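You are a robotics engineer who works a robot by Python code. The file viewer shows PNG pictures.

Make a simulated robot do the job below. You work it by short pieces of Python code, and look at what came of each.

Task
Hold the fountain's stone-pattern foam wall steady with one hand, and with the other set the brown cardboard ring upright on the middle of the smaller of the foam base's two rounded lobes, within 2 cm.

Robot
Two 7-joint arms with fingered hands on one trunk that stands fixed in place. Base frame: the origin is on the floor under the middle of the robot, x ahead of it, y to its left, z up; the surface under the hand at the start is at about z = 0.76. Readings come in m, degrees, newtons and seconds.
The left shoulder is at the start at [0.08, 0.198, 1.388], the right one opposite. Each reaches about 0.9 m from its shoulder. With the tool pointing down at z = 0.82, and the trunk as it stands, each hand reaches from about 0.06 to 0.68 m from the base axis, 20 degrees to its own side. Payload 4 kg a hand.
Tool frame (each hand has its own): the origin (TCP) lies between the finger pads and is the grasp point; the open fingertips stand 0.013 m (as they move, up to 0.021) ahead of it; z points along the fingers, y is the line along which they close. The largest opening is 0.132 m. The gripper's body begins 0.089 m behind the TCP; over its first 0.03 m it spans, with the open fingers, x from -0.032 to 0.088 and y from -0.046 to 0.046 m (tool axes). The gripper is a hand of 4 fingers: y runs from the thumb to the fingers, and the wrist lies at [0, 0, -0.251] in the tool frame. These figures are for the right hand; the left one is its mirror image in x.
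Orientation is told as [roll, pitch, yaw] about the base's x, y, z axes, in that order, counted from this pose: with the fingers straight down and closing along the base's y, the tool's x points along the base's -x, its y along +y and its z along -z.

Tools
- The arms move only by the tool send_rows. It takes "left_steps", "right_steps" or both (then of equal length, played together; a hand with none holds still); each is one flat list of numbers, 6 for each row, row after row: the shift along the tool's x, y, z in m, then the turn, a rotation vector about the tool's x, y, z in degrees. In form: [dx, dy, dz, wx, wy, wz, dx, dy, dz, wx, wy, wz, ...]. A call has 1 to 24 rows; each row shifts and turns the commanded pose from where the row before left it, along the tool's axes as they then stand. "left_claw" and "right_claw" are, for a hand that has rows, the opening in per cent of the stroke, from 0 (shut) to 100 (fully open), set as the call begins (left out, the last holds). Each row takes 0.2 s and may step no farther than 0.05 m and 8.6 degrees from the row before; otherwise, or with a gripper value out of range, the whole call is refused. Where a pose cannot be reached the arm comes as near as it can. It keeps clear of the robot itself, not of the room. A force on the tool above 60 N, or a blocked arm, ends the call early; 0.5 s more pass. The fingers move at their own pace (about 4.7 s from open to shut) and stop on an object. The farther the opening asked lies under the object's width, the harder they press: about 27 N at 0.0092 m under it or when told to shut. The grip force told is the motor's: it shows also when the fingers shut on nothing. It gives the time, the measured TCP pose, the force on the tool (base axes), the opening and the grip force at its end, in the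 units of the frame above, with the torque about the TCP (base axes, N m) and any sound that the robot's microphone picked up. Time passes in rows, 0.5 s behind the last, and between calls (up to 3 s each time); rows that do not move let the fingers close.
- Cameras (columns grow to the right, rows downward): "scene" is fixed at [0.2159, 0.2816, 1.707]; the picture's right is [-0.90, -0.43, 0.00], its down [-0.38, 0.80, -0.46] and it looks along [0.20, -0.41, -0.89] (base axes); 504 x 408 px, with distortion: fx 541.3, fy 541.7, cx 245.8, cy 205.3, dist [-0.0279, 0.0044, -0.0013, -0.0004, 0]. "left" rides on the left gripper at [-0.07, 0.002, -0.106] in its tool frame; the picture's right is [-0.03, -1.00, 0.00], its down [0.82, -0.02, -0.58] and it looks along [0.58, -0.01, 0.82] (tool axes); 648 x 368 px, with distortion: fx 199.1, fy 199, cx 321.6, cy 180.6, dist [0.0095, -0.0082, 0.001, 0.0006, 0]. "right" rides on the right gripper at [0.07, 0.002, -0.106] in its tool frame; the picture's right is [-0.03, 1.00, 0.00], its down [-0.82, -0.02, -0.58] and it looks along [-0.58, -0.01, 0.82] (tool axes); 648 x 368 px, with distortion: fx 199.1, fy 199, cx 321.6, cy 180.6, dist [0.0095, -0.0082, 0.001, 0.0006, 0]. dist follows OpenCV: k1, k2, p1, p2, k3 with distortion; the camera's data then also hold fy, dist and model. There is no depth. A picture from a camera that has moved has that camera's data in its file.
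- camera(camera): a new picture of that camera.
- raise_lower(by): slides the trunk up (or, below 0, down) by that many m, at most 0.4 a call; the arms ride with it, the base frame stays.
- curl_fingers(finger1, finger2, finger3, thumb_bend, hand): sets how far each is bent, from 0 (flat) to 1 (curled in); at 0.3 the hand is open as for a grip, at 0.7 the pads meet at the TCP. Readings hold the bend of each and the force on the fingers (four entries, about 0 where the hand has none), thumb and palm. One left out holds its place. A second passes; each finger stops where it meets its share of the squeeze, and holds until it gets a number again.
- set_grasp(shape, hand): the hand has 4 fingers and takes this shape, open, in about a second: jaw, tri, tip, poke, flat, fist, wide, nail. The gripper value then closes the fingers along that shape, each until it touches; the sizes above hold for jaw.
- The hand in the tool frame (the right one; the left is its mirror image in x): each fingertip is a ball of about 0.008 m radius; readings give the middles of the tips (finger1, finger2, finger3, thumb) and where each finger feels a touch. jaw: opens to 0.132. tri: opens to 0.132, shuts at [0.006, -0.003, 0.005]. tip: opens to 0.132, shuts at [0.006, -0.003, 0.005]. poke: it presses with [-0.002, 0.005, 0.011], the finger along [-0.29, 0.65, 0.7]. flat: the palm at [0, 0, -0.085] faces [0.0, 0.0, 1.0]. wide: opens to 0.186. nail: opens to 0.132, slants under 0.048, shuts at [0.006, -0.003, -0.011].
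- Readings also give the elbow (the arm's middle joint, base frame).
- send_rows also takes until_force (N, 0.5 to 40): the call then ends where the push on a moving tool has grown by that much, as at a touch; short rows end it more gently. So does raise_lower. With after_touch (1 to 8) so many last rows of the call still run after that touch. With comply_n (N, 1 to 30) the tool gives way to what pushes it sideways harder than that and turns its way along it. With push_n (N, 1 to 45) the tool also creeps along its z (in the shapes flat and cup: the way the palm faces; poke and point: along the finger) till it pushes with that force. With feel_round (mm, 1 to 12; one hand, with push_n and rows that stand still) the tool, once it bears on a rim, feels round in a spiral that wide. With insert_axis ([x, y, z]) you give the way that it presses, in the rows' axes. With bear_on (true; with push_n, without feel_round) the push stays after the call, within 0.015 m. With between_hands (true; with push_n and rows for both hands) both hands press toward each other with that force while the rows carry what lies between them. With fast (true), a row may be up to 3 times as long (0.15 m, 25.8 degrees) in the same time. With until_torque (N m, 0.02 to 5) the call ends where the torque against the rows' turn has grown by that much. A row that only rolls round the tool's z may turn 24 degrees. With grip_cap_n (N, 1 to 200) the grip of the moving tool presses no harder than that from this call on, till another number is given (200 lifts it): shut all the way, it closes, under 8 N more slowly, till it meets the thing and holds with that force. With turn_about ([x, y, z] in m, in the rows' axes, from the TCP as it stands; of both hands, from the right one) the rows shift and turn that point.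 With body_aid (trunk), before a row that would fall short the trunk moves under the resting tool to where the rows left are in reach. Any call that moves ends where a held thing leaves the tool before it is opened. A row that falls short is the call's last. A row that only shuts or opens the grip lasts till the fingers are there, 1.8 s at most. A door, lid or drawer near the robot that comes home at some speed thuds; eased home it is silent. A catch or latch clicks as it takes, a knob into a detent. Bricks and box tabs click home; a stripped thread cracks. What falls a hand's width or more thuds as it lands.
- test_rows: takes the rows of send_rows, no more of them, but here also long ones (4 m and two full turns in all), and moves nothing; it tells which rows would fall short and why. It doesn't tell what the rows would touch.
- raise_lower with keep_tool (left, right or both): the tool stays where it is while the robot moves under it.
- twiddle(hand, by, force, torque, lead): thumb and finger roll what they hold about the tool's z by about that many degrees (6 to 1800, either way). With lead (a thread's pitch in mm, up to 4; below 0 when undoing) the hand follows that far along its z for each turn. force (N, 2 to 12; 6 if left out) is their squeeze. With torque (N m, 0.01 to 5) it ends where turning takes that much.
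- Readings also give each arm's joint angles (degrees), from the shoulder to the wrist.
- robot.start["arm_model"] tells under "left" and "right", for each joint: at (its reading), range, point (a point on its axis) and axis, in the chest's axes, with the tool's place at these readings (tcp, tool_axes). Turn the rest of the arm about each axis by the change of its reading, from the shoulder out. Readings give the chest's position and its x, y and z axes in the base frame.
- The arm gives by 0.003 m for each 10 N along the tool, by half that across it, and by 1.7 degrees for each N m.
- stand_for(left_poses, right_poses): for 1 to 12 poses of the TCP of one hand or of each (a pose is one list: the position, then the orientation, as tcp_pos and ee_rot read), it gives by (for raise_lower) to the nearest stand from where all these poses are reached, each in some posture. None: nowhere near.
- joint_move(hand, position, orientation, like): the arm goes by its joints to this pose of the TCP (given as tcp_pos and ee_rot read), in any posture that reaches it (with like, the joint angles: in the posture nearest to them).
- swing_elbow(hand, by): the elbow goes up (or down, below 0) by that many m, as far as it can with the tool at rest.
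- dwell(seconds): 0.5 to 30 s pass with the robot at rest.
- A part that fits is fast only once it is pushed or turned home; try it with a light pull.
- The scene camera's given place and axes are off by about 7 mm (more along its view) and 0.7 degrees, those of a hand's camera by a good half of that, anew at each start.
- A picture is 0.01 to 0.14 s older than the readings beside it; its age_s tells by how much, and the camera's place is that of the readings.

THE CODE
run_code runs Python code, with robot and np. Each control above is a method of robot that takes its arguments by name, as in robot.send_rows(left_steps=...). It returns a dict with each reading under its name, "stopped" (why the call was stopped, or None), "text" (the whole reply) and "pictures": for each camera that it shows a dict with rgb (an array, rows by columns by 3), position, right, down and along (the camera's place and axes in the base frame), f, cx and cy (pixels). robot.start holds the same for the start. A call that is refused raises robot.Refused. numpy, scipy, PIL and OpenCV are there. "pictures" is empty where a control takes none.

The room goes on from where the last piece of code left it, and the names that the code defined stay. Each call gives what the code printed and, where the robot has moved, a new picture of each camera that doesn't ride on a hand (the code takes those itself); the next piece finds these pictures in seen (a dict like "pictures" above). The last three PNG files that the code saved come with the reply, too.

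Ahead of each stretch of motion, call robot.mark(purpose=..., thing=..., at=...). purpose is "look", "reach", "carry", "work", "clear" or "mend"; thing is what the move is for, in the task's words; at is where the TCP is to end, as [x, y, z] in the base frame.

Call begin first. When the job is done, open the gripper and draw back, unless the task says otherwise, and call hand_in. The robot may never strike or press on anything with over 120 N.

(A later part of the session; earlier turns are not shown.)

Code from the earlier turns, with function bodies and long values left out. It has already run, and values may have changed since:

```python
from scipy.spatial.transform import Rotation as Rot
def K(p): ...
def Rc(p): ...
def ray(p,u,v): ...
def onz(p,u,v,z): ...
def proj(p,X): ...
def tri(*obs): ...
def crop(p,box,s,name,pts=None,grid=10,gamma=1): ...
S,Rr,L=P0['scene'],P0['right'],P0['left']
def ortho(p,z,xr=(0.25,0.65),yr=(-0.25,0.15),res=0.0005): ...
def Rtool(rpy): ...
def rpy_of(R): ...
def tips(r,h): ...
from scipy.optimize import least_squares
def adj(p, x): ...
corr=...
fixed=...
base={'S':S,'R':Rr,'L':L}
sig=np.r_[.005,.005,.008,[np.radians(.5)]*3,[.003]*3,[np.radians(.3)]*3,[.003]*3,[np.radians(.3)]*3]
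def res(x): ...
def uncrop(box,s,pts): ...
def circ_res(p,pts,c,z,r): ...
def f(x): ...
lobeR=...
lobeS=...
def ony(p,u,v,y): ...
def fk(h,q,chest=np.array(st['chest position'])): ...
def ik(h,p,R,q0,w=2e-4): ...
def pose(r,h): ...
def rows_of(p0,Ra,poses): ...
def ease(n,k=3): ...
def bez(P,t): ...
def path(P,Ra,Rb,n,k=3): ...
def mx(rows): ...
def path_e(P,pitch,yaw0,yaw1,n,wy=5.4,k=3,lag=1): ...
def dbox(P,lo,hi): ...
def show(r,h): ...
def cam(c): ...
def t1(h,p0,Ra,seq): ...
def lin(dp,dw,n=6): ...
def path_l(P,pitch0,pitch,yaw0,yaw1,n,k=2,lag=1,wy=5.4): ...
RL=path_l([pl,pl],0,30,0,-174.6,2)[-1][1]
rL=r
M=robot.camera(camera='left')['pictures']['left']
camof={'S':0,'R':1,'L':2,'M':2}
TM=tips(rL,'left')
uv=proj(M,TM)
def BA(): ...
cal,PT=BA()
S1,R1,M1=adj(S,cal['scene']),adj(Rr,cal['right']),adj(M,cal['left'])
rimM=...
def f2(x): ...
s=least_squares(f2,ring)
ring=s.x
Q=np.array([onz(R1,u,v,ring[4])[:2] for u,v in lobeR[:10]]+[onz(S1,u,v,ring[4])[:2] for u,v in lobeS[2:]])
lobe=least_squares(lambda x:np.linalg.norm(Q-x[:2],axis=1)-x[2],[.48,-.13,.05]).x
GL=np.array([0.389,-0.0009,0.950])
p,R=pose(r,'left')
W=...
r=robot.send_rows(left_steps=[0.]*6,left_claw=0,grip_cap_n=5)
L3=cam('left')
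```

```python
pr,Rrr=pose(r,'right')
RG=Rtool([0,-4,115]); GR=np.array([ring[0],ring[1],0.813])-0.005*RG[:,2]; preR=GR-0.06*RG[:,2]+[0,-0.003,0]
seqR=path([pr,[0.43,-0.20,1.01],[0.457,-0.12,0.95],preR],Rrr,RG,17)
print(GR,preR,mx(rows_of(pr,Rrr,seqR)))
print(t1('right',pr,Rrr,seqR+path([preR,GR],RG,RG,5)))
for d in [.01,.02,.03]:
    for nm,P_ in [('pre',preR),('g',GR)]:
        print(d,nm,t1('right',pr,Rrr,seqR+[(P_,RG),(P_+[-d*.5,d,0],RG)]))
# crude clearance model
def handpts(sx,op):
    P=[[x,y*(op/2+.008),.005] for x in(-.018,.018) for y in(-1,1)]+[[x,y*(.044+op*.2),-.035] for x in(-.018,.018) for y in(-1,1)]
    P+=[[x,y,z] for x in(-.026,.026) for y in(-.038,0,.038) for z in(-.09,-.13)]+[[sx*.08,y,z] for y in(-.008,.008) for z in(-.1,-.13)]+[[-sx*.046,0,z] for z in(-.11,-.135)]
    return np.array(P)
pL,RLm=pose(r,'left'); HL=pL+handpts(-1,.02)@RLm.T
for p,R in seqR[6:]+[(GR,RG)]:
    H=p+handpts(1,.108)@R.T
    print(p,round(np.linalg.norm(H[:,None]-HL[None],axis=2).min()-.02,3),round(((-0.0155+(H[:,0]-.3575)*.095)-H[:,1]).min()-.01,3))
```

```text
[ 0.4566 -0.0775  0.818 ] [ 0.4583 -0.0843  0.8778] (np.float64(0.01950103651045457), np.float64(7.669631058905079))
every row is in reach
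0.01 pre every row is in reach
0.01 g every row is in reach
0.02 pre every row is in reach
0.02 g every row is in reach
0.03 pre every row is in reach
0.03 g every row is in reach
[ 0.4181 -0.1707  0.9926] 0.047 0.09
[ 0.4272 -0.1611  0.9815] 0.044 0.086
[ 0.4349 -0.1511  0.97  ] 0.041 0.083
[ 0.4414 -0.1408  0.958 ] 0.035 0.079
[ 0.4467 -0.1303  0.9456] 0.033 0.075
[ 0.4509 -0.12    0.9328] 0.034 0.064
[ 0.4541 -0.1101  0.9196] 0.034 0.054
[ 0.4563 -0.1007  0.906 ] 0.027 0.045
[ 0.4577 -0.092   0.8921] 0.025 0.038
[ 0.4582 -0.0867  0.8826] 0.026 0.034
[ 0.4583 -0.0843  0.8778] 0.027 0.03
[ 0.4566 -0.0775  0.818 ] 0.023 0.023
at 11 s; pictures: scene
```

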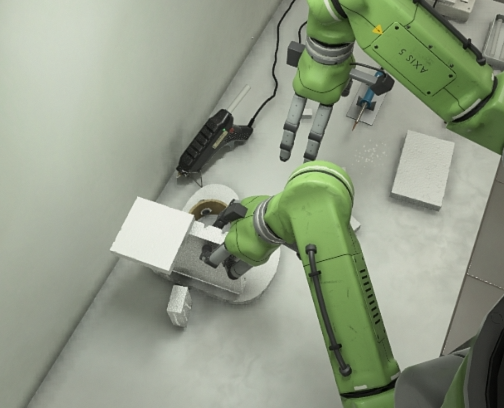

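```python
robot.mark(purpose='reach',thing='brown cardboard ring',at=[float(v) for v in GR])
r=robot.send_rows(right_steps=rows_of(pr,Rrr,seqR),right_claw=81); show(r,'right'); show(r,'left')
def circle(c,rad,z,n=36): 
    a=np.linspace(0,2*np.pi,n,endpoint=False); return np.c_[c[0]+rad*np.cos(a),c[1]+rad*np.sin(a),np.full(n,z)]
R2=cam('right'); L3=cam('left')
O=np.vstack([circle(ring,ring[3],ring[2]),circle(lobe,lobe[2],ring[4]),[PT['nozzle'],PT['wire'],PT['led']]])
crop(R2,(0,0,648,368),2,'a.png',pts=np.clip(proj(R2,O),-999,999),grid=0)
crop(L3,(0,0,648,368),2,'b.png',pts=np.clip(proj(L3,O),-999,999),grid=0)
```

```text
None {'time_s': 15.5, 'right_tcp_pos': [0.4573, -0.0823, 0.8772], 'right_ee_rot': [0.0, -3.9, 114.9], 'right_ft_force': [0.0, -0.7, -0.4], 'right_torque': [-0.01, 0.0, -0.02], 'right_grip_width': 0.1066, 'right_grasp_force': 0.0, 'right_shape': 'jaw', 'right_bend': [0.38, 0.38, 0.38, 0.38], 'right_finger forces': [0.1, 0.0, 0.0, 0.0, 0.1, 0.0], 'right_fingertips': [[0.0176, 0.0611, 0.0058], [-0.0187, 0.0609, 0.0056], [-0.0182, -0.0615, 0.0055], [0.0179, -0.0611, 0.0046]], 'right_joint angles': [-14.4, -19.0, 63.6, 51.6, 143.2, 119.5, -50.7], 'right_elbow': [0.1642, -0.1765, 1.1327], "right joints allow a turn about the tool's z of": [230.0, -130.0], 'chest position': [0.0019, 0.0004, 1.3852]}
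None {'time_s': 15.5, 'left_tcp_pos': [0.3895, 0.0008, 0.9508], 'left_ee_rot': [0.0, 29.8, -174.9], 'left_ft_force': [-0.6, 0.0, 0.0], 'left_torque': [0.04, -0.01, 0.0], 'left_grip_width': 0.02, 'left_grasp_force': 5.0, 'left_shape': 'jaw', 'left_bend': [0.64, 0.64, 0.64, 0.64], 'left_finger forces': [4.3, 4.4, 4.0, 0.0, 4.8, 0.0], 'left_fingertips': [[-0.0177, 0.0187, 0.0052], [0.0179, 0.0177, 0.0048], [0.0182, -0.0183, 0.0052], [-0.0181, -0.0168, 0.0046]], 'left_touch': [[-0.0184, 0.013, 0.0051], [0.0179, 0.0119, 0.0056], [0.0185, -0.012, 0.0059], [-0.0179, -0.0118, 0.0045]], 'left_joint angles': [-48.7, -40.4, 58.0, 90.6, 121.3, 108.8, 105.1], 'left_elbow': [0.0625, 0.2163, 1.108], 'chest position': [0.0019, 0.0004, 1.3852]}
at 16 s; pictures: scene, a.png, b.png
```

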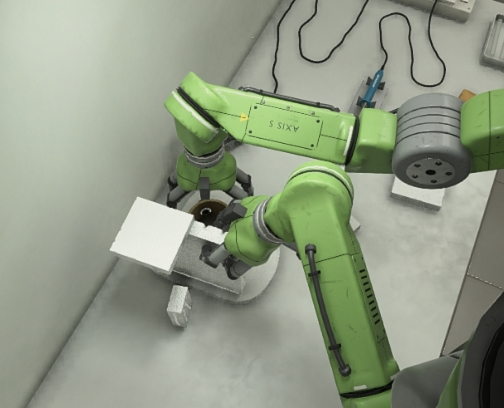

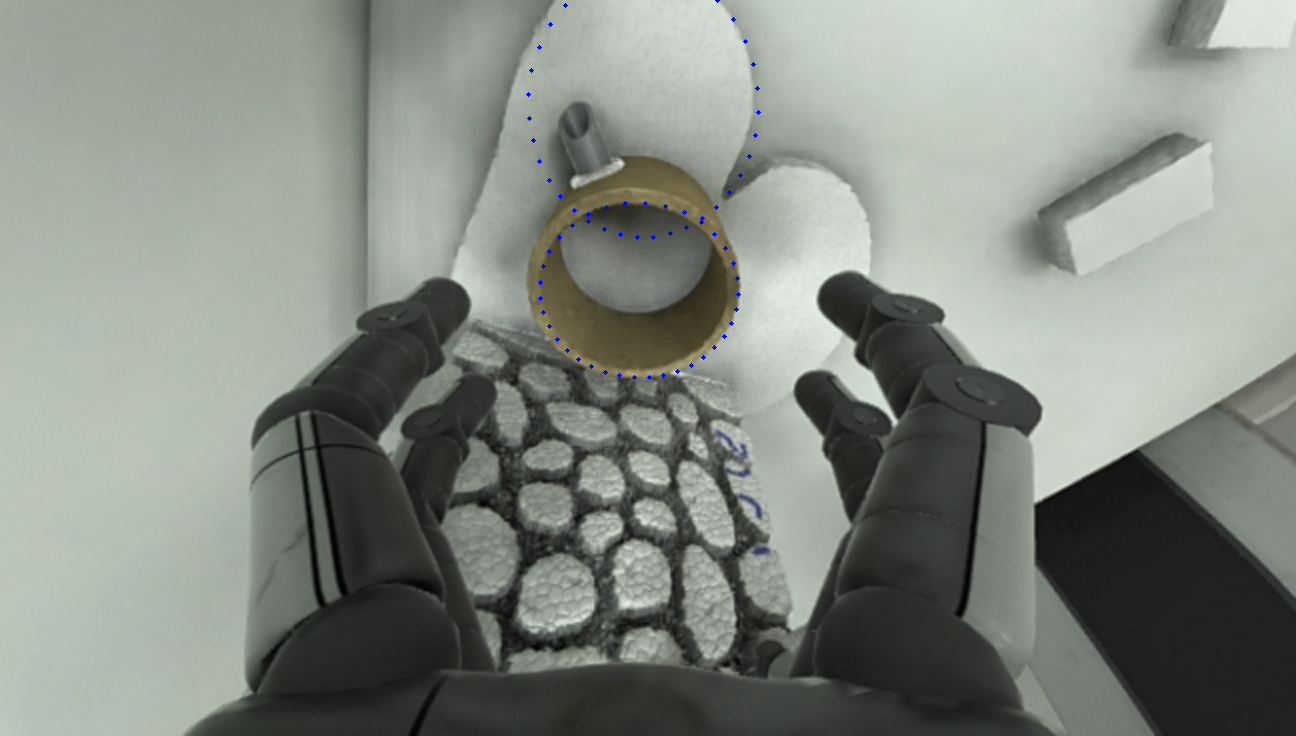

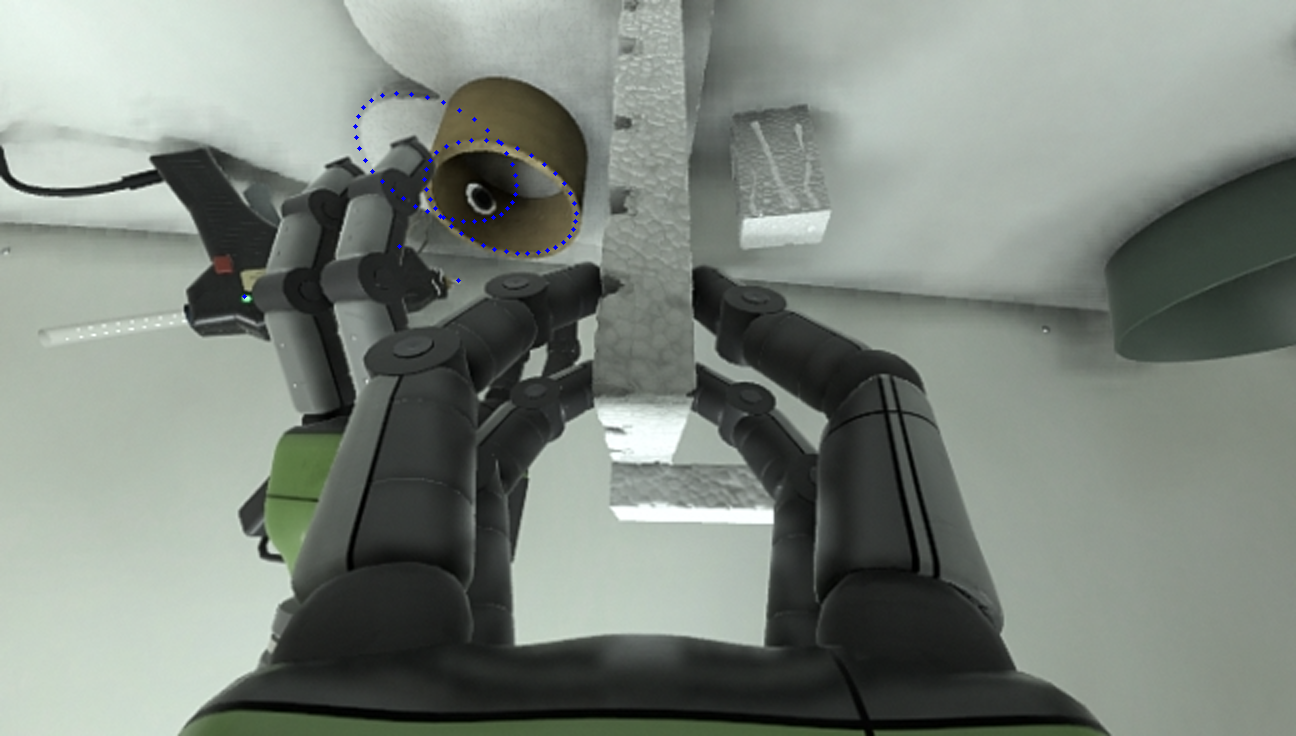

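```python
rPre=r
crop(R2,(220,0,400,200),6,'a.png')
```

```text
at 16 s; pictures: a.png
```

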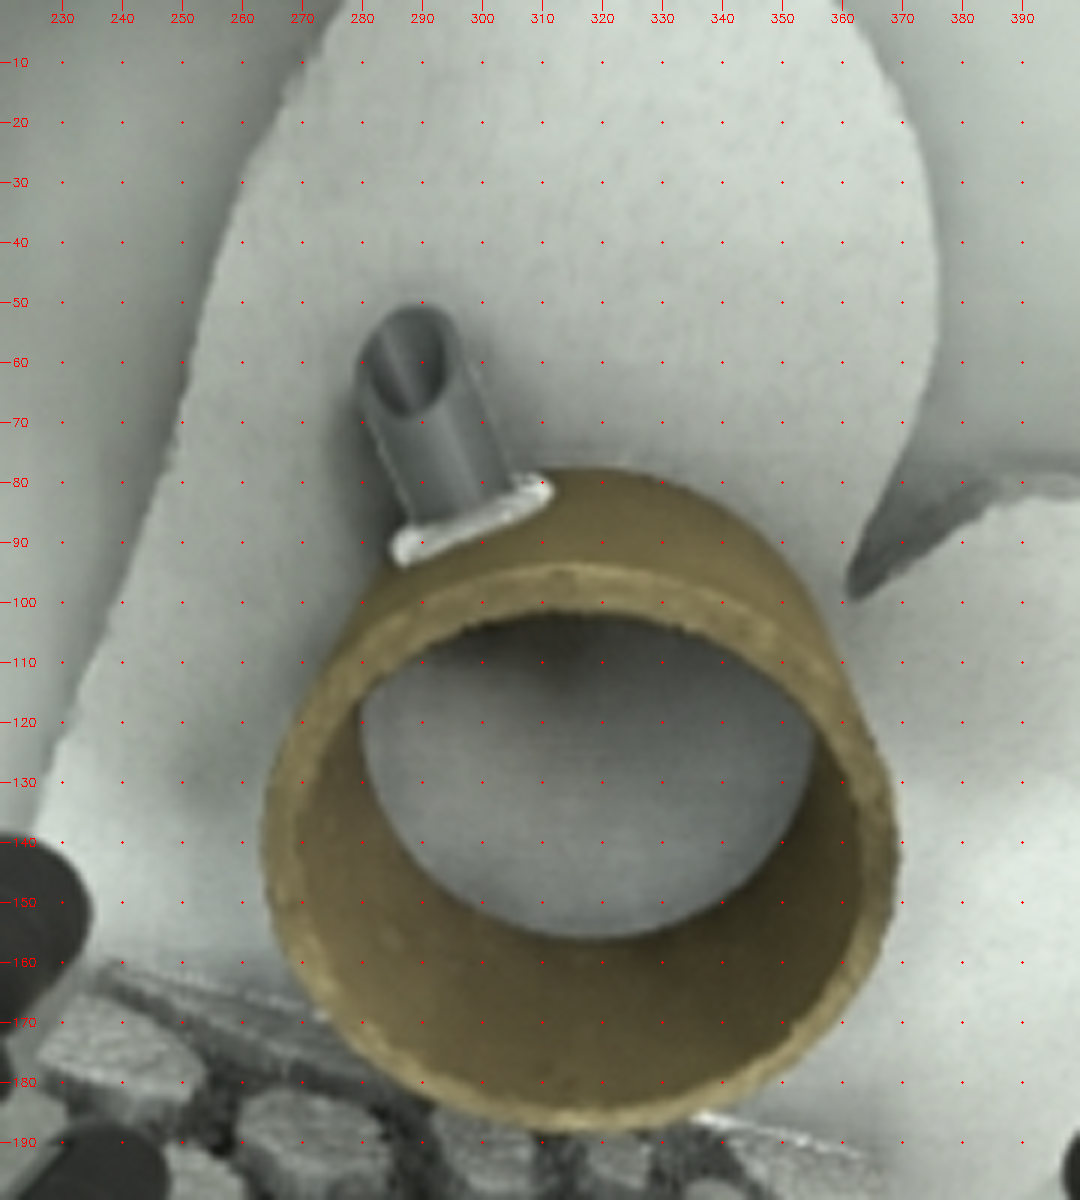

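```python
rim2=uncrop((220,0),6,[(565,587),(680,605),(780,655),(850,745),(882,860),(850,985),(770,1065),(680,1105),(590,1120),(480,1103),(380,1050),(305,960),(277,840),(300,730),(360,655),(460,605)])
Q=np.array([onz(R2,u,v,ring[2])[:2] for u,v in rim2]); s=least_squares(lambda x:np.linalg.norm(Q-x[:2],axis=1)-x[2],[.45,-.08,.04]); print(s.x,np.std(s.fun)); rc=s.x[:2]
print('notch',onz(R2,361.5,99.5,ring[4]),PT['notch'])
for u,v,z in [(287,60,.799),(289,50.5,.792),(287.5,70,.806),(279,64,.799),(295,55,.799)]:
    e=onz(R2,u,v,z)[:2]-rc; print(e,np.linalg.norm(e),np.degrees(np.arctan2(e[1],e[0])))
print([onz(R2,u,v,ring[4])[:2] for u,v in [(277,0),(262,25),(253,55),(245,85),(358,0),(372,22),(376.5,48),(371,73)]])
```

```text
[ 0.4598 -0.0787  0.0418] 0.0004325432600558039
notch [ 0.4307 -0.1188  0.7804] [ 0.4284 -0.1167  0.7798]
[ 0.0447 -0.046 ] 0.06412877381960402 -45.83483722560206
[ 0.0458 -0.0516] 0.06896208048859477 -48.38041914627914
[ 0.0417 -0.0411] 0.05854553970548242 -44.55732350444327
[ 0.0496 -0.0409] 0.06427477989314757 -39.48606870067728
[ 0.0401 -0.0516] 0.06536715174804614 -52.1875026255187
[array([ 0.5245, -0.1551]), array([ 0.5312, -0.1362]), array([ 0.5335, -0.1132]), array([ 0.5354, -0.0867]), array([ 0.4698, -0.1791]), array([ 0.4534, -0.1724]), array([ 0.4407, -0.1594]), array([ 0.4348, -0.1418])]
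at 16 s; pictures: none, as the robot has not moved
```

```python
def onplane(p,u,v,o,n):
    d=ray(p,u,v); c=np.array(p['position']); return c+d*((o-c)@n)/(d@n)
pP,RP=pose(rPre,'right')
for n,(u,v,x) in dict(kn_c=(975,390,.029),kn_o=(1041,410,.029),di_c=(900,308,.027),di_o=(943,315,.027),thkn_o=(253,430,.025),thdi_o=(358,322,.027)).items():
    print(n,RP.T@(onplane(R2,u/2,v/2,pP+RP[:,0]*x,RP[:,0])-pP))
dg=PT['stick']-PT['nozzle']; dg[2]=0; dg/=np.linalg.norm(dg); ng=np.array([dg[1],-dg[0],0]); print(ng)
outl=[onplane(M1,u,v,PT['nozzle']+ng*.017,ng) for u,v in [(150,68),(165,90),(182,101),(200,105),(224,108),(229,112),(234,119),(234,127),(205,130),(175,133),(150,133)]]
print(np.array(outl))
def dens(P,n=12): return np.vstack([np.linspace(a,b,n) for a,b in zip(P,P[1:])])
collar=[onplane(M1,u,v,PT['nozzle']+ng*.011,ng) for u,v in [(239,118),(241,126)]]; print(collar)
GUN=np.vstack([dens(outl),dens([PT['foot'],PT['wire']]),dens([outl[6],collar[0],PT['nozzle'],collar[1],outl[7]])])
def spheres(op):
    S_=[]
    for x in(-.018,.018):
        for y in(-1,1):
            ch=np.array([[x,y*(op/2+.008),.005,.009],[x,y*(op*.42+.023),-.011,.011],[x,y*(op*.2+.045),-.04,.013],[x,y*.035,-.09,.014]])
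            S_+=list(dens(ch,6))
    S_+=[[.078,0,-.108,.021],[-.043,0,-.115,.016],[-.043,0,-.135,.016]]
    return np.array(S_)
def clr(p,R,Sp,Pts): return (np.linalg.norm((p+Sp[:,:3]@R.T)[:,None]-Pts[None],axis=2).min(1)-Sp[:,3])
for th in [25,30,34]:
    Rg=Rtool([0,-4,90+th]); Sp=spheres(.098); H=np.array([.458,-.078,.818])+Sp[:,:3]@Rg.T
    print('grasp',th,'wall',round(((-0.0155+(H[:,0]-.3575)*.095)-H[:,1]-Sp[:,3]).min(),4),'left',round(clr(np.array([.458,-.078,.818]),Rg,Sp,HL).min()-.011,4))
for c in [(.476,-.129),(.474,-.127)]:
  for th in [5,10,15]:
    Rg=Rtool([0,-4,90+th]); d=clr(np.r_[c,.818],Rg,spheres(.094),GUN); print(c,th,'fingers',d[:-3].min().round(4),'cam',d[-3].round(4))
  for dth in [-15,-20,-25]:
    a=np.radians(-46+dth); E=np.array([[c[0]+rr_*np.cos(a),c[1]+rr_*np.sin(a),z] for rr_ in(.045,.055,.065) for z in(.799,.809)])
    print(dth,'stub',(np.linalg.norm(E[:,None]-GUN[None],axis=2).min()-.008).round(4))
```

```text
kn_c [ 0.029   0.0598 -0.0516]
kn_o [ 0.029  0.067 -0.057]
di_c [ 0.027   0.0657 -0.0167]
di_o [ 0.027   0.0739 -0.0207]
thkn_o [ 0.025  -0.0681 -0.0552]
thdi_o [ 0.027  -0.0696 -0.0194]
[-0.944  0.33   0.   ]
[[ 0.4911 -0.2925  0.7717]
 [ 0.5017 -0.2622  0.808 ]
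 [ 0.511  -0.2358  0.8201]
 [ 0.5198 -0.2105  0.8172]
 [ 0.5321 -0.1752  0.8076]
 [ 0.5354 -0.1659  0.8133]
 [ 0.5391 -0.1554  0.8257]
 [ 0.5401 -0.1523  0.8434]
 [ 0.5261 -0.1924  0.8659]
 [ 0.5135 -0.2285  0.8858]
 [ 0.5038 -0.2564  0.8962]]
[array([ 0.5472, -0.1503,  0.8154]), array([ 0.5494, -0.144 ,  0.8324])]
grasp 25 wall 0.023 left 0.0205
grasp 30 wall 0.0182 left 0.0195
grasp 34 wall 0.0146 left 0.0191
(0.476, -0.129) 5 fingers -0.005 cam 0.0263
(0.476, -0.129) 10 fingers -0.0007 cam 0.0228
(0.476, -0.129) 15 fingers 0.0036 cam 0.0205
-15 stub 0.012
-20 stub 0.0161
-25 stub 0.0205
(0.474, -0.127) 5 fingers -0.0022 cam 0.0285
(0.474, -0.127) 10 fingers 0.002 cam 0.0247
(0.474, -0.127) 15 fingers 0.0064 cam 0.0221
-15 stub 0.0145
-20 stub 0.0185
-25 stub 0.0229
at 16 s; pictures: none, as the robot has not moved
```

```python
pM,RM=pose(rL,'left')
for n,(u,v,x) in dict(kn_c=(174,178,-.029),kn_o=(147,187,-.029),di_c=(225,143,-.027),di_o=(208,147,-.027)).items():
    print(n,RM.T@(onplane(M1,u,v,pM+RM[:,0]*x,RM[:,0])-pM))
def spheres(op):
    S_=[]
    for x in(-.018,.018):
        for y in(-1,1):
            ch=np.array([[x,y*(op/2+.008),.005,.0085],[x,y*(.065-(.1066-op)*.28),-.016,.0105],[x,y*.060,-.05,.012],[x,y*.035,-.09,.013]])
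            S_+=list(dens(ch,6))
    S_+=[[.078,0,-.108,.021],[-.043,0,-.115,.016],[-.043,0,-.135,.016]]
    return np.array(S_)
out=[]
for tilt in [2,4,6]:
  for th in [30,34,38,42]:
    Rg=Rtool([0,-tilt,90+th]); Sp=spheres(.096); g=np.array([.458,-.078,.818]); H=g+Sp[:,:3]@Rg.T
    w=((-0.0155+(H[:,0]-.3575)*.095)-H[:,1]-Sp[:,3]).min(); l=clr(g,Rg,Sp,HL).min()-.011
    for c in [(.475,-.128),(.473,-.128),(.474,-.126)]:
      for dth in [-8,-12,-16]:
        d=clr(np.r_[c,.818],Rtool([0,-tilt,90+th+dth]),spheres(.092),GUN)
        a=np.radians(-46+dth); E=np.array([[c[0]+rr_*np.cos(a),c[1]+rr_*np.sin(a),z] for rr_ in(.045,.055,.063) for z in(.799,.806)])
        sb=np.linalg.norm(E[:,None]-GUN[None],axis=2).min()-.008
        out.append([min(w,l,d.min(),sb),tilt,th,*c,dth,w,l,d[:-3].min(),d[-3],sb])
out=np.array(out); print(out[np.argsort(-out[:,0])[:14]].round(4).tolist())
```

```text
kn_c [-0.029   0.0549 -0.048 ]
kn_o [-0.029   0.0606 -0.0536]
di_c [-0.027   0.0508 -0.0136]
di_o [-0.027   0.057  -0.0186]
[[0.0145, 4.0, 34.0, 0.474, -0.126, -12.0, 0.0169, 0.0191, 0.0154, 0.0213, 0.0145], [0.0145, 6.0, 34.0, 0.474, -0.126, -12.0, 0.0174, 0.0239, 0.0148, 0.0169, 0.0145], [0.0144, 2.0, 34.0, 0.474, -0.126, -12.0, 0.0164, 0.0144, 0.016, 0.0258, 0.0145], [0.0144, 2.0, 34.0, 0.473, -0.128, -12.0, 0.0164, 0.0144, 0.0147, 0.0249, 0.0149], [0.0143, 6.0, 38.0, 0.474, -0.126, -12.0, 0.0143, 0.0238, 0.0188, 0.0175, 0.0145], [0.0143, 6.0, 38.0, 0.474, -0.126, -16.0, 0.0143, 0.0238, 0.0148, 0.0169, 0.0174], [0.0143, 6.0, 38.0, 0.473, -0.128, -12.0, 0.0143, 0.0238, 0.0175, 0.0166, 0.0149], [0.0142, 4.0, 34.0, 0.473, -0.128, -12.0, 0.0169, 0.0191, 0.0142, 0.0205, 0.0149], [0.0137, 4.0, 38.0, 0.473, -0.128, -12.0, 0.0137, 0.0189, 0.0183, 0.0209, 0.0149], [0.0137, 4.0, 38.0, 0.473, -0.128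, -16.0, 0.0137, 0.0189, 0.0142, 0.0205, 0.0178], [0.0137, 4.0, 38.0, 0.474, -0.126, -12.0, 0.0137, 0.0189, 0.0197, 0.0218, 0.0145], [0.0137, 4.0, 38.0, 0.474, -0.126, -16.0, 0.0137, 0.0189, 0.0154, 0.0213, 0.0174], [0.0135, 6.0, 34.0, 0.473, -0.128, -12.0, 0.0174, 0.0239, 0.0135, 0.016, 0.0149], [0.0135, 6.0, 38.0, 0.473, -0.128, -16.0, 0.0143, 0.0238, 0.0135, 0.016, 0.0178]]
at 16 s; pictures: none, as the robot has not moved
```

```python
RG=Rtool([0,-4,124]); GR=np.array([.4592,-.0790,0.813])-0.005*RG[:,2]
p,R=pose(r,'right'); seq=path([p,[GR[0]+.001,GR[1]-.001,.85],GR],R,RG,8)
t=t1('right',p,R,seq); print(t); assert t.startswith('every')
robot.mark(purpose='reach',thing='brown cardboard ring',at=[float(v) for v in GR])
r=robot.send_rows(right_steps=rows_of(p,R,seq),right_claw=74,until_force=4); show(r,'right')
R2=cam('right'); L3=cam('left')
O=np.vstack([circle(rc,ring[3],ring[2]),circle(lobe,lobe[2],ring[4])])
crop(R2,(0,0,648,368),2,'a.png',pts=np.clip(proj(R2,O),-999,999),grid=0)
crop(L3,(60,0,400,200),4,'b.png',grid=0)
```

```text
every row is in reach
None {'time_s': 18.4, 'right_tcp_pos': [0.4593, -0.0813, 0.8197], 'right_ee_rot': [-0.1, -4.2, 124.1], 'right_ft_force': [-0.1, 0.2, -0.5], 'right_torque': [-0.01, 0.04, -0.01], 'right_grip_width': 0.0948, 'right_grasp_force': 0.1, 'right_shape': 'jaw', 'right_bend': [0.41, 0.41, 0.41, 0.42], 'right_finger forces': [0.0, 0.0, 0.1, 0.0, 0.0, 0.1], 'right_fingertips': [[0.0183, 0.0575, 0.005], [-0.0183, 0.0572, 0.0053], [-0.0187, -0.0571, 0.0052], [0.0181, -0.0568, 0.005]], 'right_joint angles': [-14.7, -13.4, 53.9, 47.4, 149.3, 108.3, -54.2], 'right_elbow': [0.1764, -0.1712, 1.1186], "right joints allow a turn about the tool's z of": [230.0, -120.0], 'chest position': [0.0019, 0.0003, 1.3852]}
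at 18 s; pictures: scene, a.png, b.png
```

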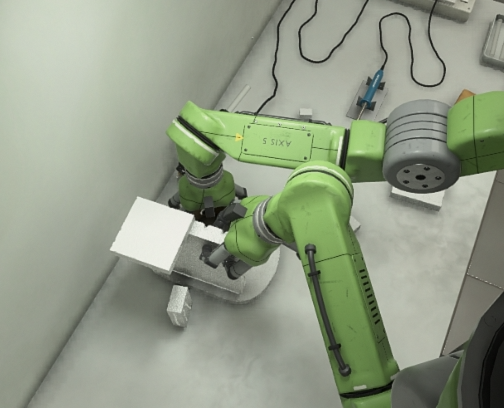

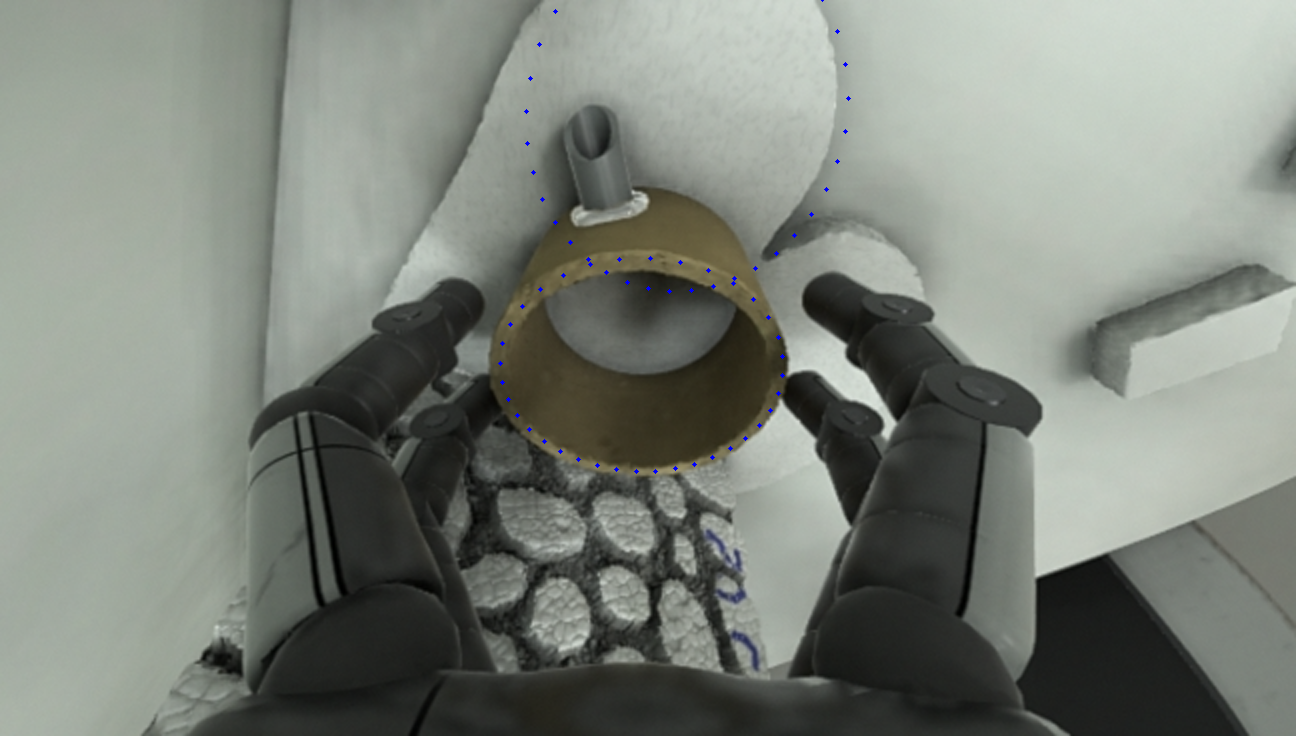

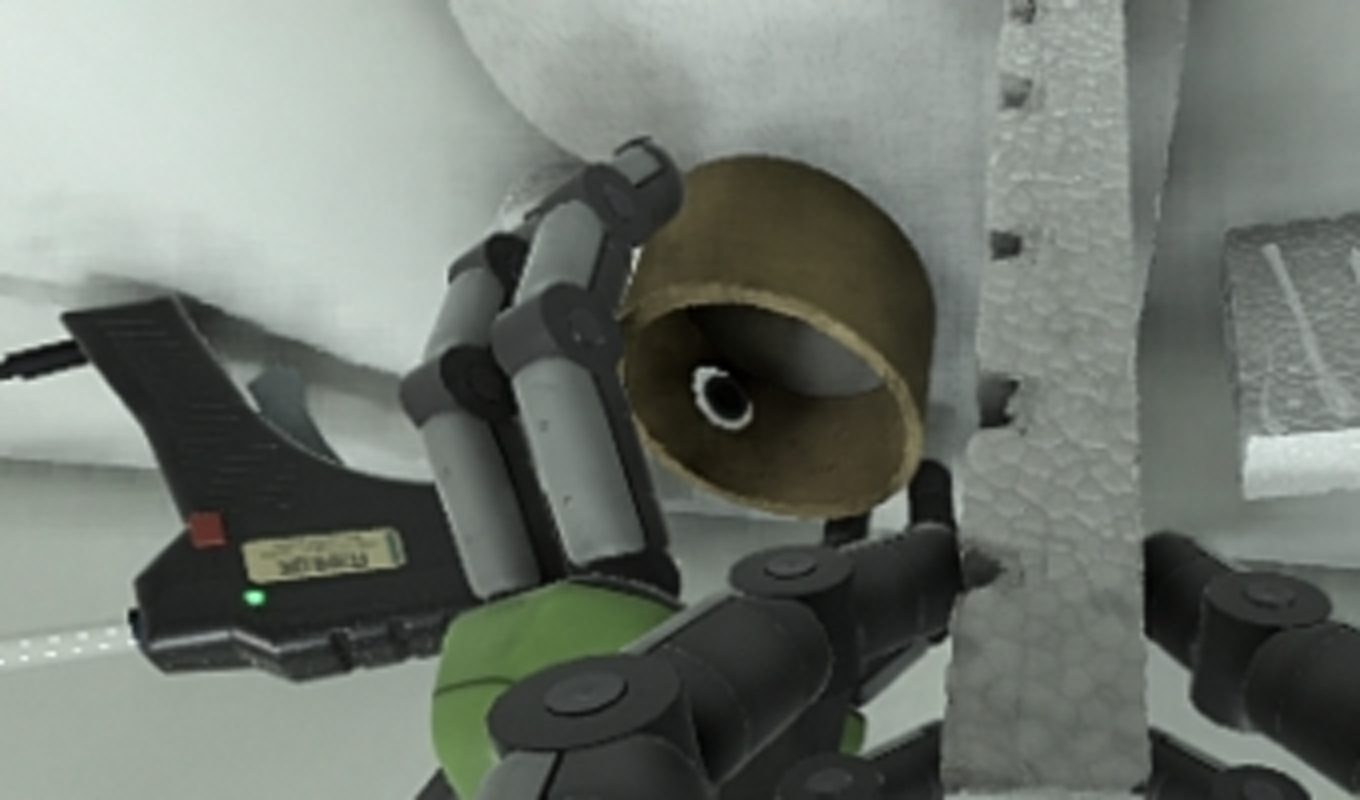

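```python
p,R=pose(r,'right'); d=np.array([.0007,.0022,-.001])
r=robot.send_rows(right_steps=rows_of(p,R,[(p+d,R)]*7),right_claw=0,grip_cap_n=5); show(r,'right'); show(r,'left')
R2=cam('right'); L3=cam('left')
crop(R2,(0,0,648,368),2,'a.png',pts=np.clip(proj(R2,O),-999,999),grid=0)
crop(L3,(60,0,400,200),4,'b.png',grid=0)
```

```text
None {'time_s': 20.0, 'right_tcp_pos': [0.4603, -0.078, 0.8186], 'right_ee_rot': [-0.2, -4.2, 124.1], 'right_ft_force': [-0.7, -0.5, -0.1], 'right_mean force': [-0.13, 0.13, -0.19], 'right_torque': [0.0, -0.01, 0.02], 'right_grip_width': 0.0773, 'right_grasp_force': 5.1, 'right_shape': 'jaw', 'right_bend': [0.48, 0.47, 0.46, 0.47], 'right_finger forces': [4.5, 4.7, 5.3, 0.0, 3.4, 0.0], 'right_fingertips': [[0.0177, 0.0456, 0.0055], [-0.0179, 0.0451, 0.0049], [-0.0181, -0.0479, 0.0053], [0.0191, -0.0482, 0.005]], 'right_touch': [[0.0155, 0.0398, 0.0044], [-0.016, 0.0399, 0.0046], [-0.0167, -0.0428, 0.0046], [0.0165, -0.0422, 0.004]], 'right_joint angles': [-15.0, -13.1, 53.6, 47.3, 149.5, 108.0, -53.8], 'right_elbow': [0.175, -0.1731, 1.1147], "right joints allow a turn about the tool's z of": [230.0, -120.0], 'chest position': [0.0019, 0.0003, 1.3852]}
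None {'time_s': 20.0, 'left_tcp_pos': [0.3895, 0.0007, 0.9508], 'left_ee_rot': [0.0, 29.8, -174.8], 'left_ft_force': [0.4, -0.1, 0.1], 'left_mean force': [-0.03, -0.02, 0.16], 'left_torque': [-0.02, 0.06, 0.02], 'left_grip_width': 0.0212, 'left_grasp_force': 4.8, 'left_shape': 'jaw', 'left_bend': [0.64, 0.64, 0.64, 0.64], 'left_finger forces': [4.5, 4.4, 4.5, 0.0, 4.4, 0.1], 'left_fingertips': [[-0.0177, 0.0187, 0.0052], [0.0188, 0.0183, 0.0056], [0.018, -0.0181, 0.0048], [-0.0181, -0.0168, 0.0046]], 'left_touch': [[-0.0176, 0.0133, 0.0047], [0.0178, 0.0125, 0.0055], [0.0178, -0.0116, 0.0047], [-0.0178, -0.0112, 0.0058]], 'left_joint angles': [-48.6, -40.4, 58.0, 90.6, 121.4, 108.8, 105.1], 'left_elbow': [0.0625, 0.2163, 1.108], 'chest position': [0.0019, 0.0003, 1.3852]}
at 20 s; pictures: scene, a.png, b.png
```

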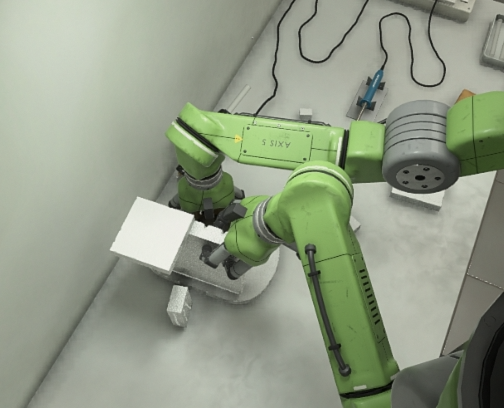

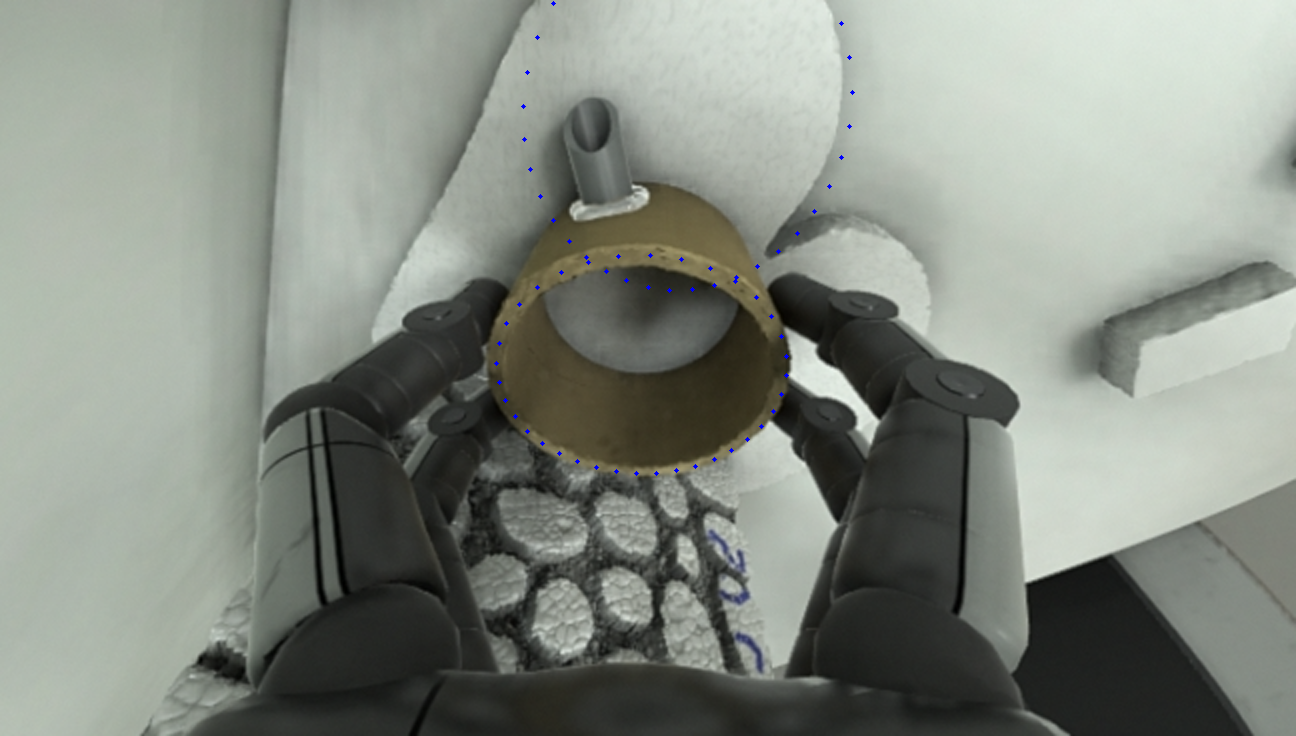

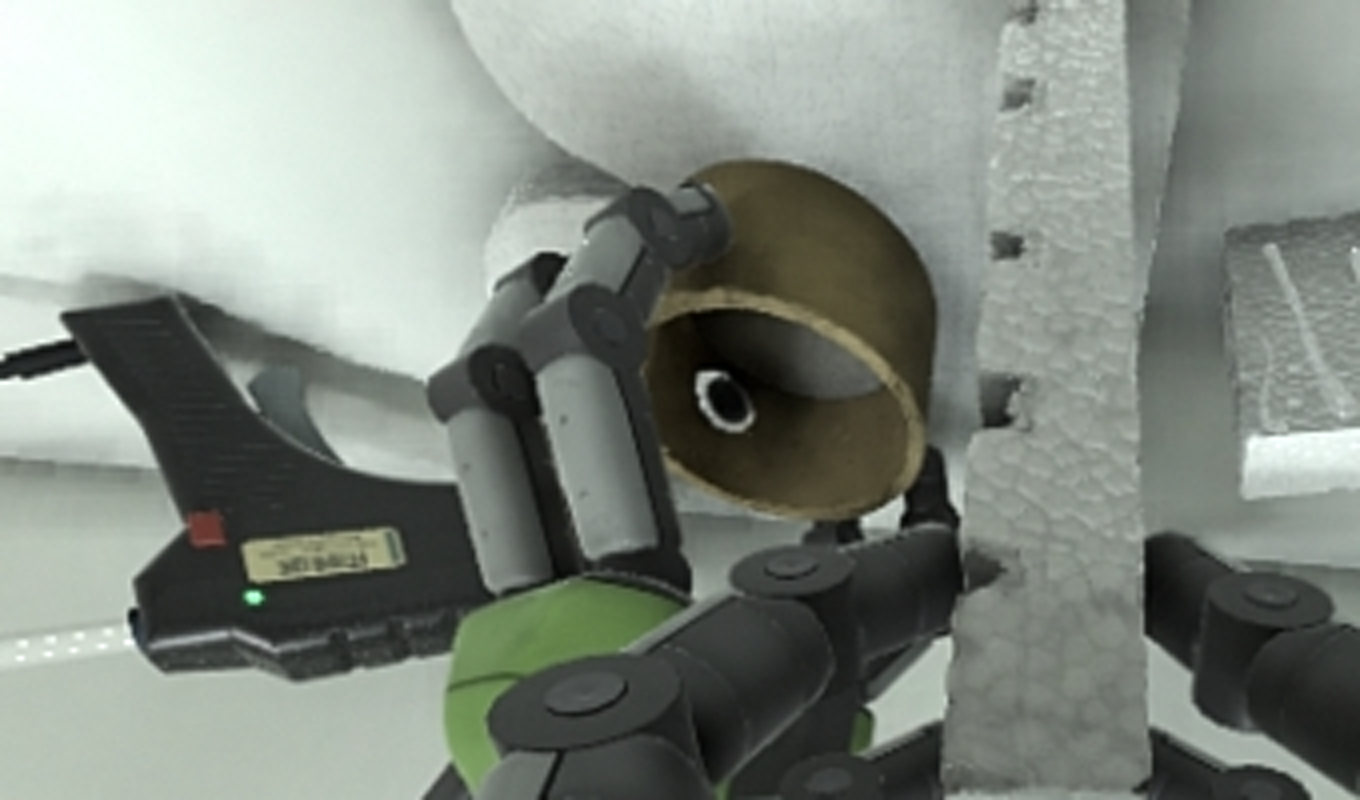

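```python
p,R=pose(r,'right'); zG=p[2]
PL=np.array([0.4770,-0.1290,zG]); RP_=Rot.from_euler('z',-13,degrees=True).as_matrix()@R
seq=path([p,p+[0,-.002,.024],PL+[-.004,0,.02],PL+[0,0,.005]],R,RP_,11)
t=t1('right',p,R,seq); print(t); assert t.startswith('every')
robot.mark(purpose='carry',thing='brown cardboard ring',at=[float(v) for v in PL])
r=robot.send_rows(right_steps=rows_of(p,R,seq)); show(r,'right'); show(r,'left')
R2=cam('right'); L3=cam('left')
O=np.vstack([circle(lobe,ring[3],ring[2]+.005),circle(lobe,lobe[2],ring[4])])
crop(R2,(0,0,648,368),2,'a.png',pts=np.clip(proj(R2,O),-999,999),grid=0)
crop(L3,(60,0,400,200),4,'b.png',pts=np.clip(proj(L3,O),-999,999),grid=0)
```

```text
every row is in reach
None {'time_s': 22.5, 'right_tcp_pos': [0.4764, -0.1303, 0.8232], 'right_ee_rot': [0.0, -4.1, 111.3], 'right_ft_force': [-0.2, 0.5, -1.1], 'right_torque': [0.01, 0.0, 0.01], 'right_grip_width': 0.0771, 'right_grasp_force': 4.9, 'right_shape': 'jaw', 'right_bend': [0.47, 0.47, 0.46, 0.47], 'right_finger forces': [4.2, 4.2, 5.0, 0.0, 3.4, 0.1], 'right_fingertips': [[0.0177, 0.0456, 0.0055], [-0.0179, 0.0451, 0.0049], [-0.0181, -0.0479, 0.0053], [0.0191, -0.0482, 0.005]], 'right_touch': [[0.0164, 0.0394, 0.0055], [-0.0166, 0.0395, 0.0054], [-0.0154, -0.0432, 0.005], [0.0167, -0.042, 0.0049]], 'right_joint angles': [-7.3, -12.5, 53.3, 48.0, 148.8, 109.1, -49.2], 'right_elbow': [0.1834, -0.1833, 1.1176], "right joints allow a turn about the tool's z of": [220.0, -130.0], 'chest position': [0.0022, 0.0002, 1.3852]}
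None {'time_s': 22.5, 'left_tcp_pos': [0.3896, 0.0007, 0.9507], 'left_ee_rot': [0.0, 29.8, -174.9], 'left_ft_force': [-0.3, -0.2, -0.8], 'left_torque': [-0.01, 0.01, -0.01], 'left_grip_width': 0.0212, 'left_grasp_force': 5.1, 'left_shape': 'jaw', 'left_bend': [0.64, 0.64, 0.64, 0.64], 'left_finger forces': [4.4, 4.4, 4.5, 0.0, 4.5, 0.0], 'left_fingertips': [[-0.0177, 0.0187, 0.0052], [0.0188, 0.0183, 0.0056], [0.018, -0.0181, 0.0048], [-0.0181, -0.0168, 0.0046]], 'left_touch': [[-0.0186, 0.0134, 0.0048], [0.0173, 0.0133, 0.0052], [0.0178, -0.0115, 0.0052], [-0.0181, -0.0115, 0.0047]], 'left_joint angles': [-48.7, -40.4, 58.0, 90.6, 121.4, 108.8, 105.1], 'left_elbow': [0.0625, 0.2163, 1.108], 'chest position': [0.0022, 0.0002, 1.3852]}
at 23 s; pictures: scene, a.png, b.png
```

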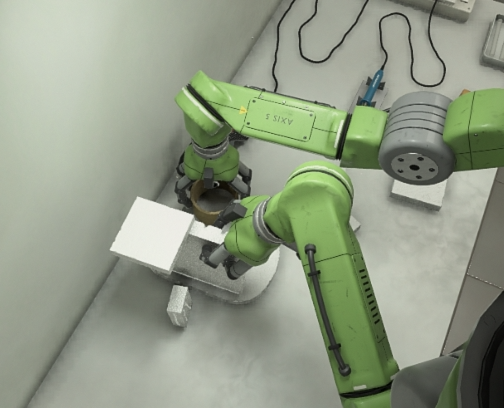

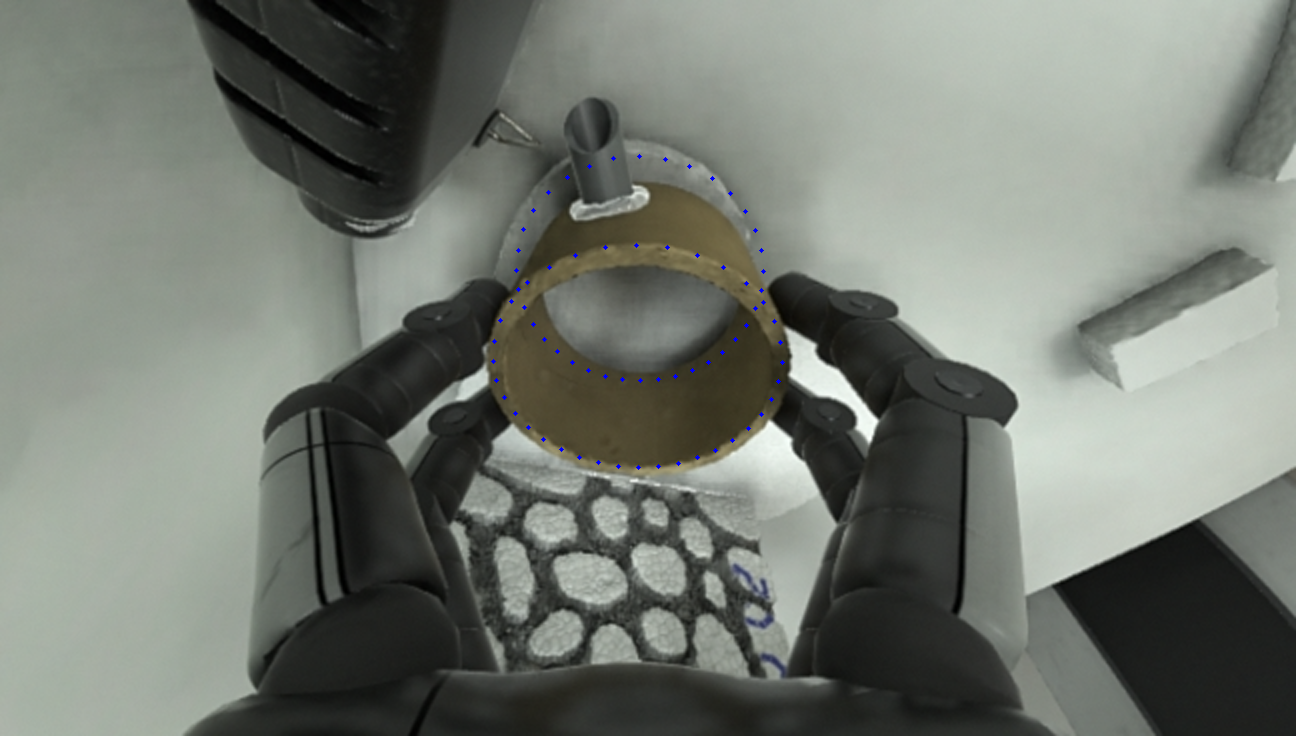

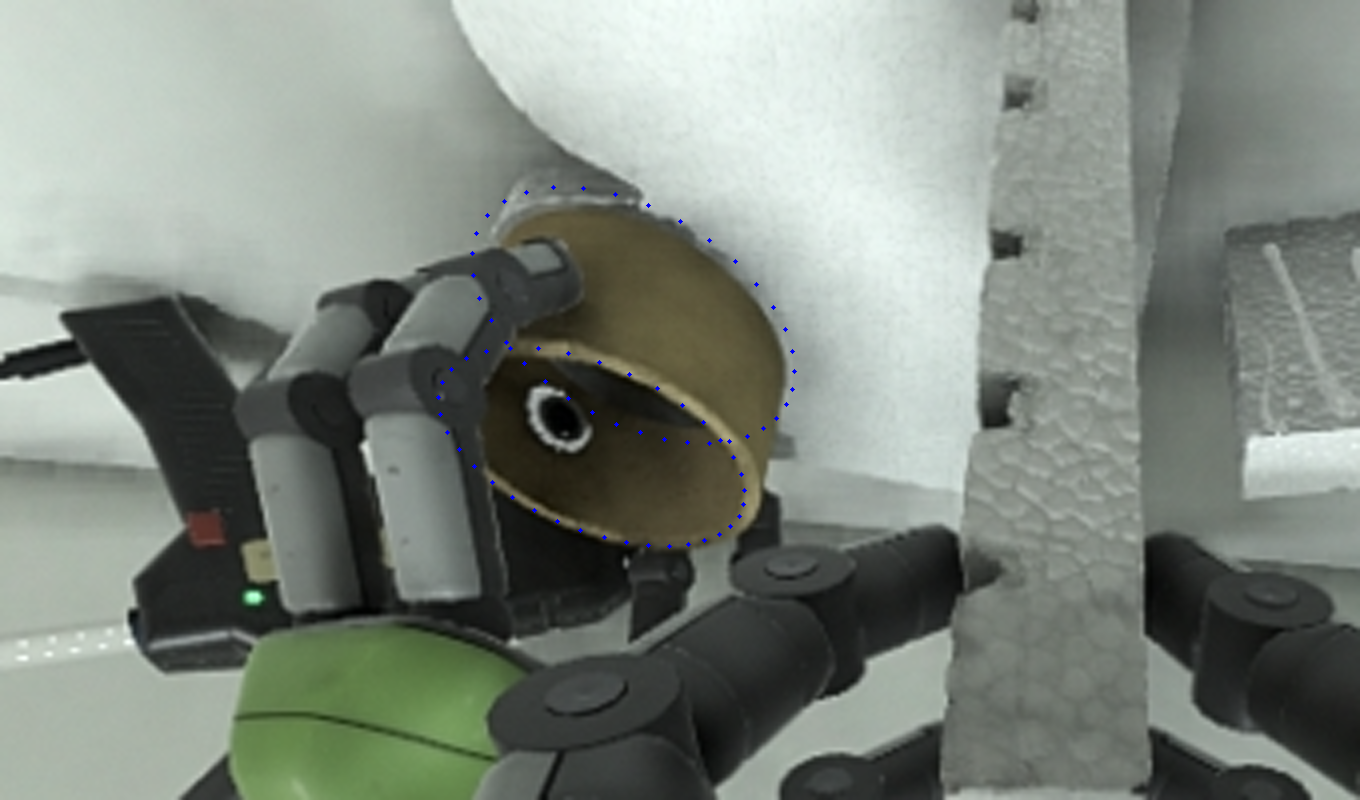

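```python
p,R=pose(r,'right')
seq=[(p+[min(i,2)*.0005,0,-z],R) for i,z in enumerate([.002,.0035,.0045,.0055,.0062,.007],1)]
r=robot.send_rows(right_steps=rows_of(p,R,seq),until_force=2); show(r,'right'); show(r,'left')
R2=cam('right'); L3=cam('left')
crop(R2,(160,0,480,260),4,'a.png',grid=0)
crop(L3,(60,0,400,200),4,'b.png',grid=0)
```

```text
stopped in row 6 (right hand): the force on the tool changed by as much as was asked; the commanded pose now lies on the row's line, as far along as the tool got {'time_s': 24.5, 'right_tcp_pos': [0.4771, -0.1303, 0.8181], 'right_ee_rot': [0.0, -3.9, 110.7], 'right_ft_force': [0.9, 0.8, 0.4], 'right_torque': [0.0, -0.02, -0.01], 'right_grip_width': 0.0771, 'right_grasp_force': 4.5, 'right_shape': 'jaw', 'right_bend': [0.47, 0.47, 0.46, 0.47], 'right_finger forces': [4.3, 4.2, 5.1, 0.0, 3.5, 0.0], 'right_fingertips': [[0.0177, 0.0456, 0.0055], [-0.0179, 0.0451, 0.0049], [-0.0181, -0.0479, 0.0053], [0.0191, -0.0482, 0.005]], 'right_touch': [[0.0167, 0.0399, 0.0058], [-0.0166, 0.0401, 0.0053], [-0.0152, -0.0433, 0.0046], [0.0155, -0.0424, 0.0049]], 'right_joint angles': [-7.3, -11.6, 52.1, 47.4, 149.4, 107.9, -48.2], 'right_elbow': [0.1803, -0.1867, 1.1193], "right joints allow a turn about the tool's z of": [220.0, -130.0], 'chest position': [0.002, 0.0003, 1.3852]}
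stopped in row 6 (right hand): the force on the tool changed by as much as was asked; the commanded pose now lies on the row's line, as far along as the tool got {'time_s': 24.5, 'left_tcp_pos': [0.3896, 0.0007, 0.9507], 'left_ee_rot': [0.0, 29.8, -174.9], 'left_ft_force': [-0.4, 0.1, 0.3], 'left_torque': [-0.01, 0.01, -0.01], 'left_grip_width': 0.0212, 'left_grasp_force': 5.1, 'left_shape': 'jaw', 'left_bend': [0.64, 0.64, 0.64, 0.64], 'left_finger forces': [4.4, 4.1, 3.8, 0.1, 4.6, 0.0], 'left_fingertips': [[-0.0177, 0.0187, 0.0052], [0.0188, 0.0183, 0.0056], [0.018, -0.0181, 0.0048], [-0.0181, -0.0168, 0.0046]], 'left_touch': [[-0.0184, 0.0125, 0.0051], [0.0178, 0.012, 0.0049], [0.0173, -0.0117, 0.0055], [-0.0181, -0.012, 0.0047]], 'left_joint angles': [-48.7, -40.4, 58.0, 90.6, 121.4, 108.8, 105.1], 'left_elbow': [0.0625, 0.2163, 1.108], 'chest position': [0.002, 0.0003, 1.3852]}
at 24 s; pictures: scene, a.png, b.png
```

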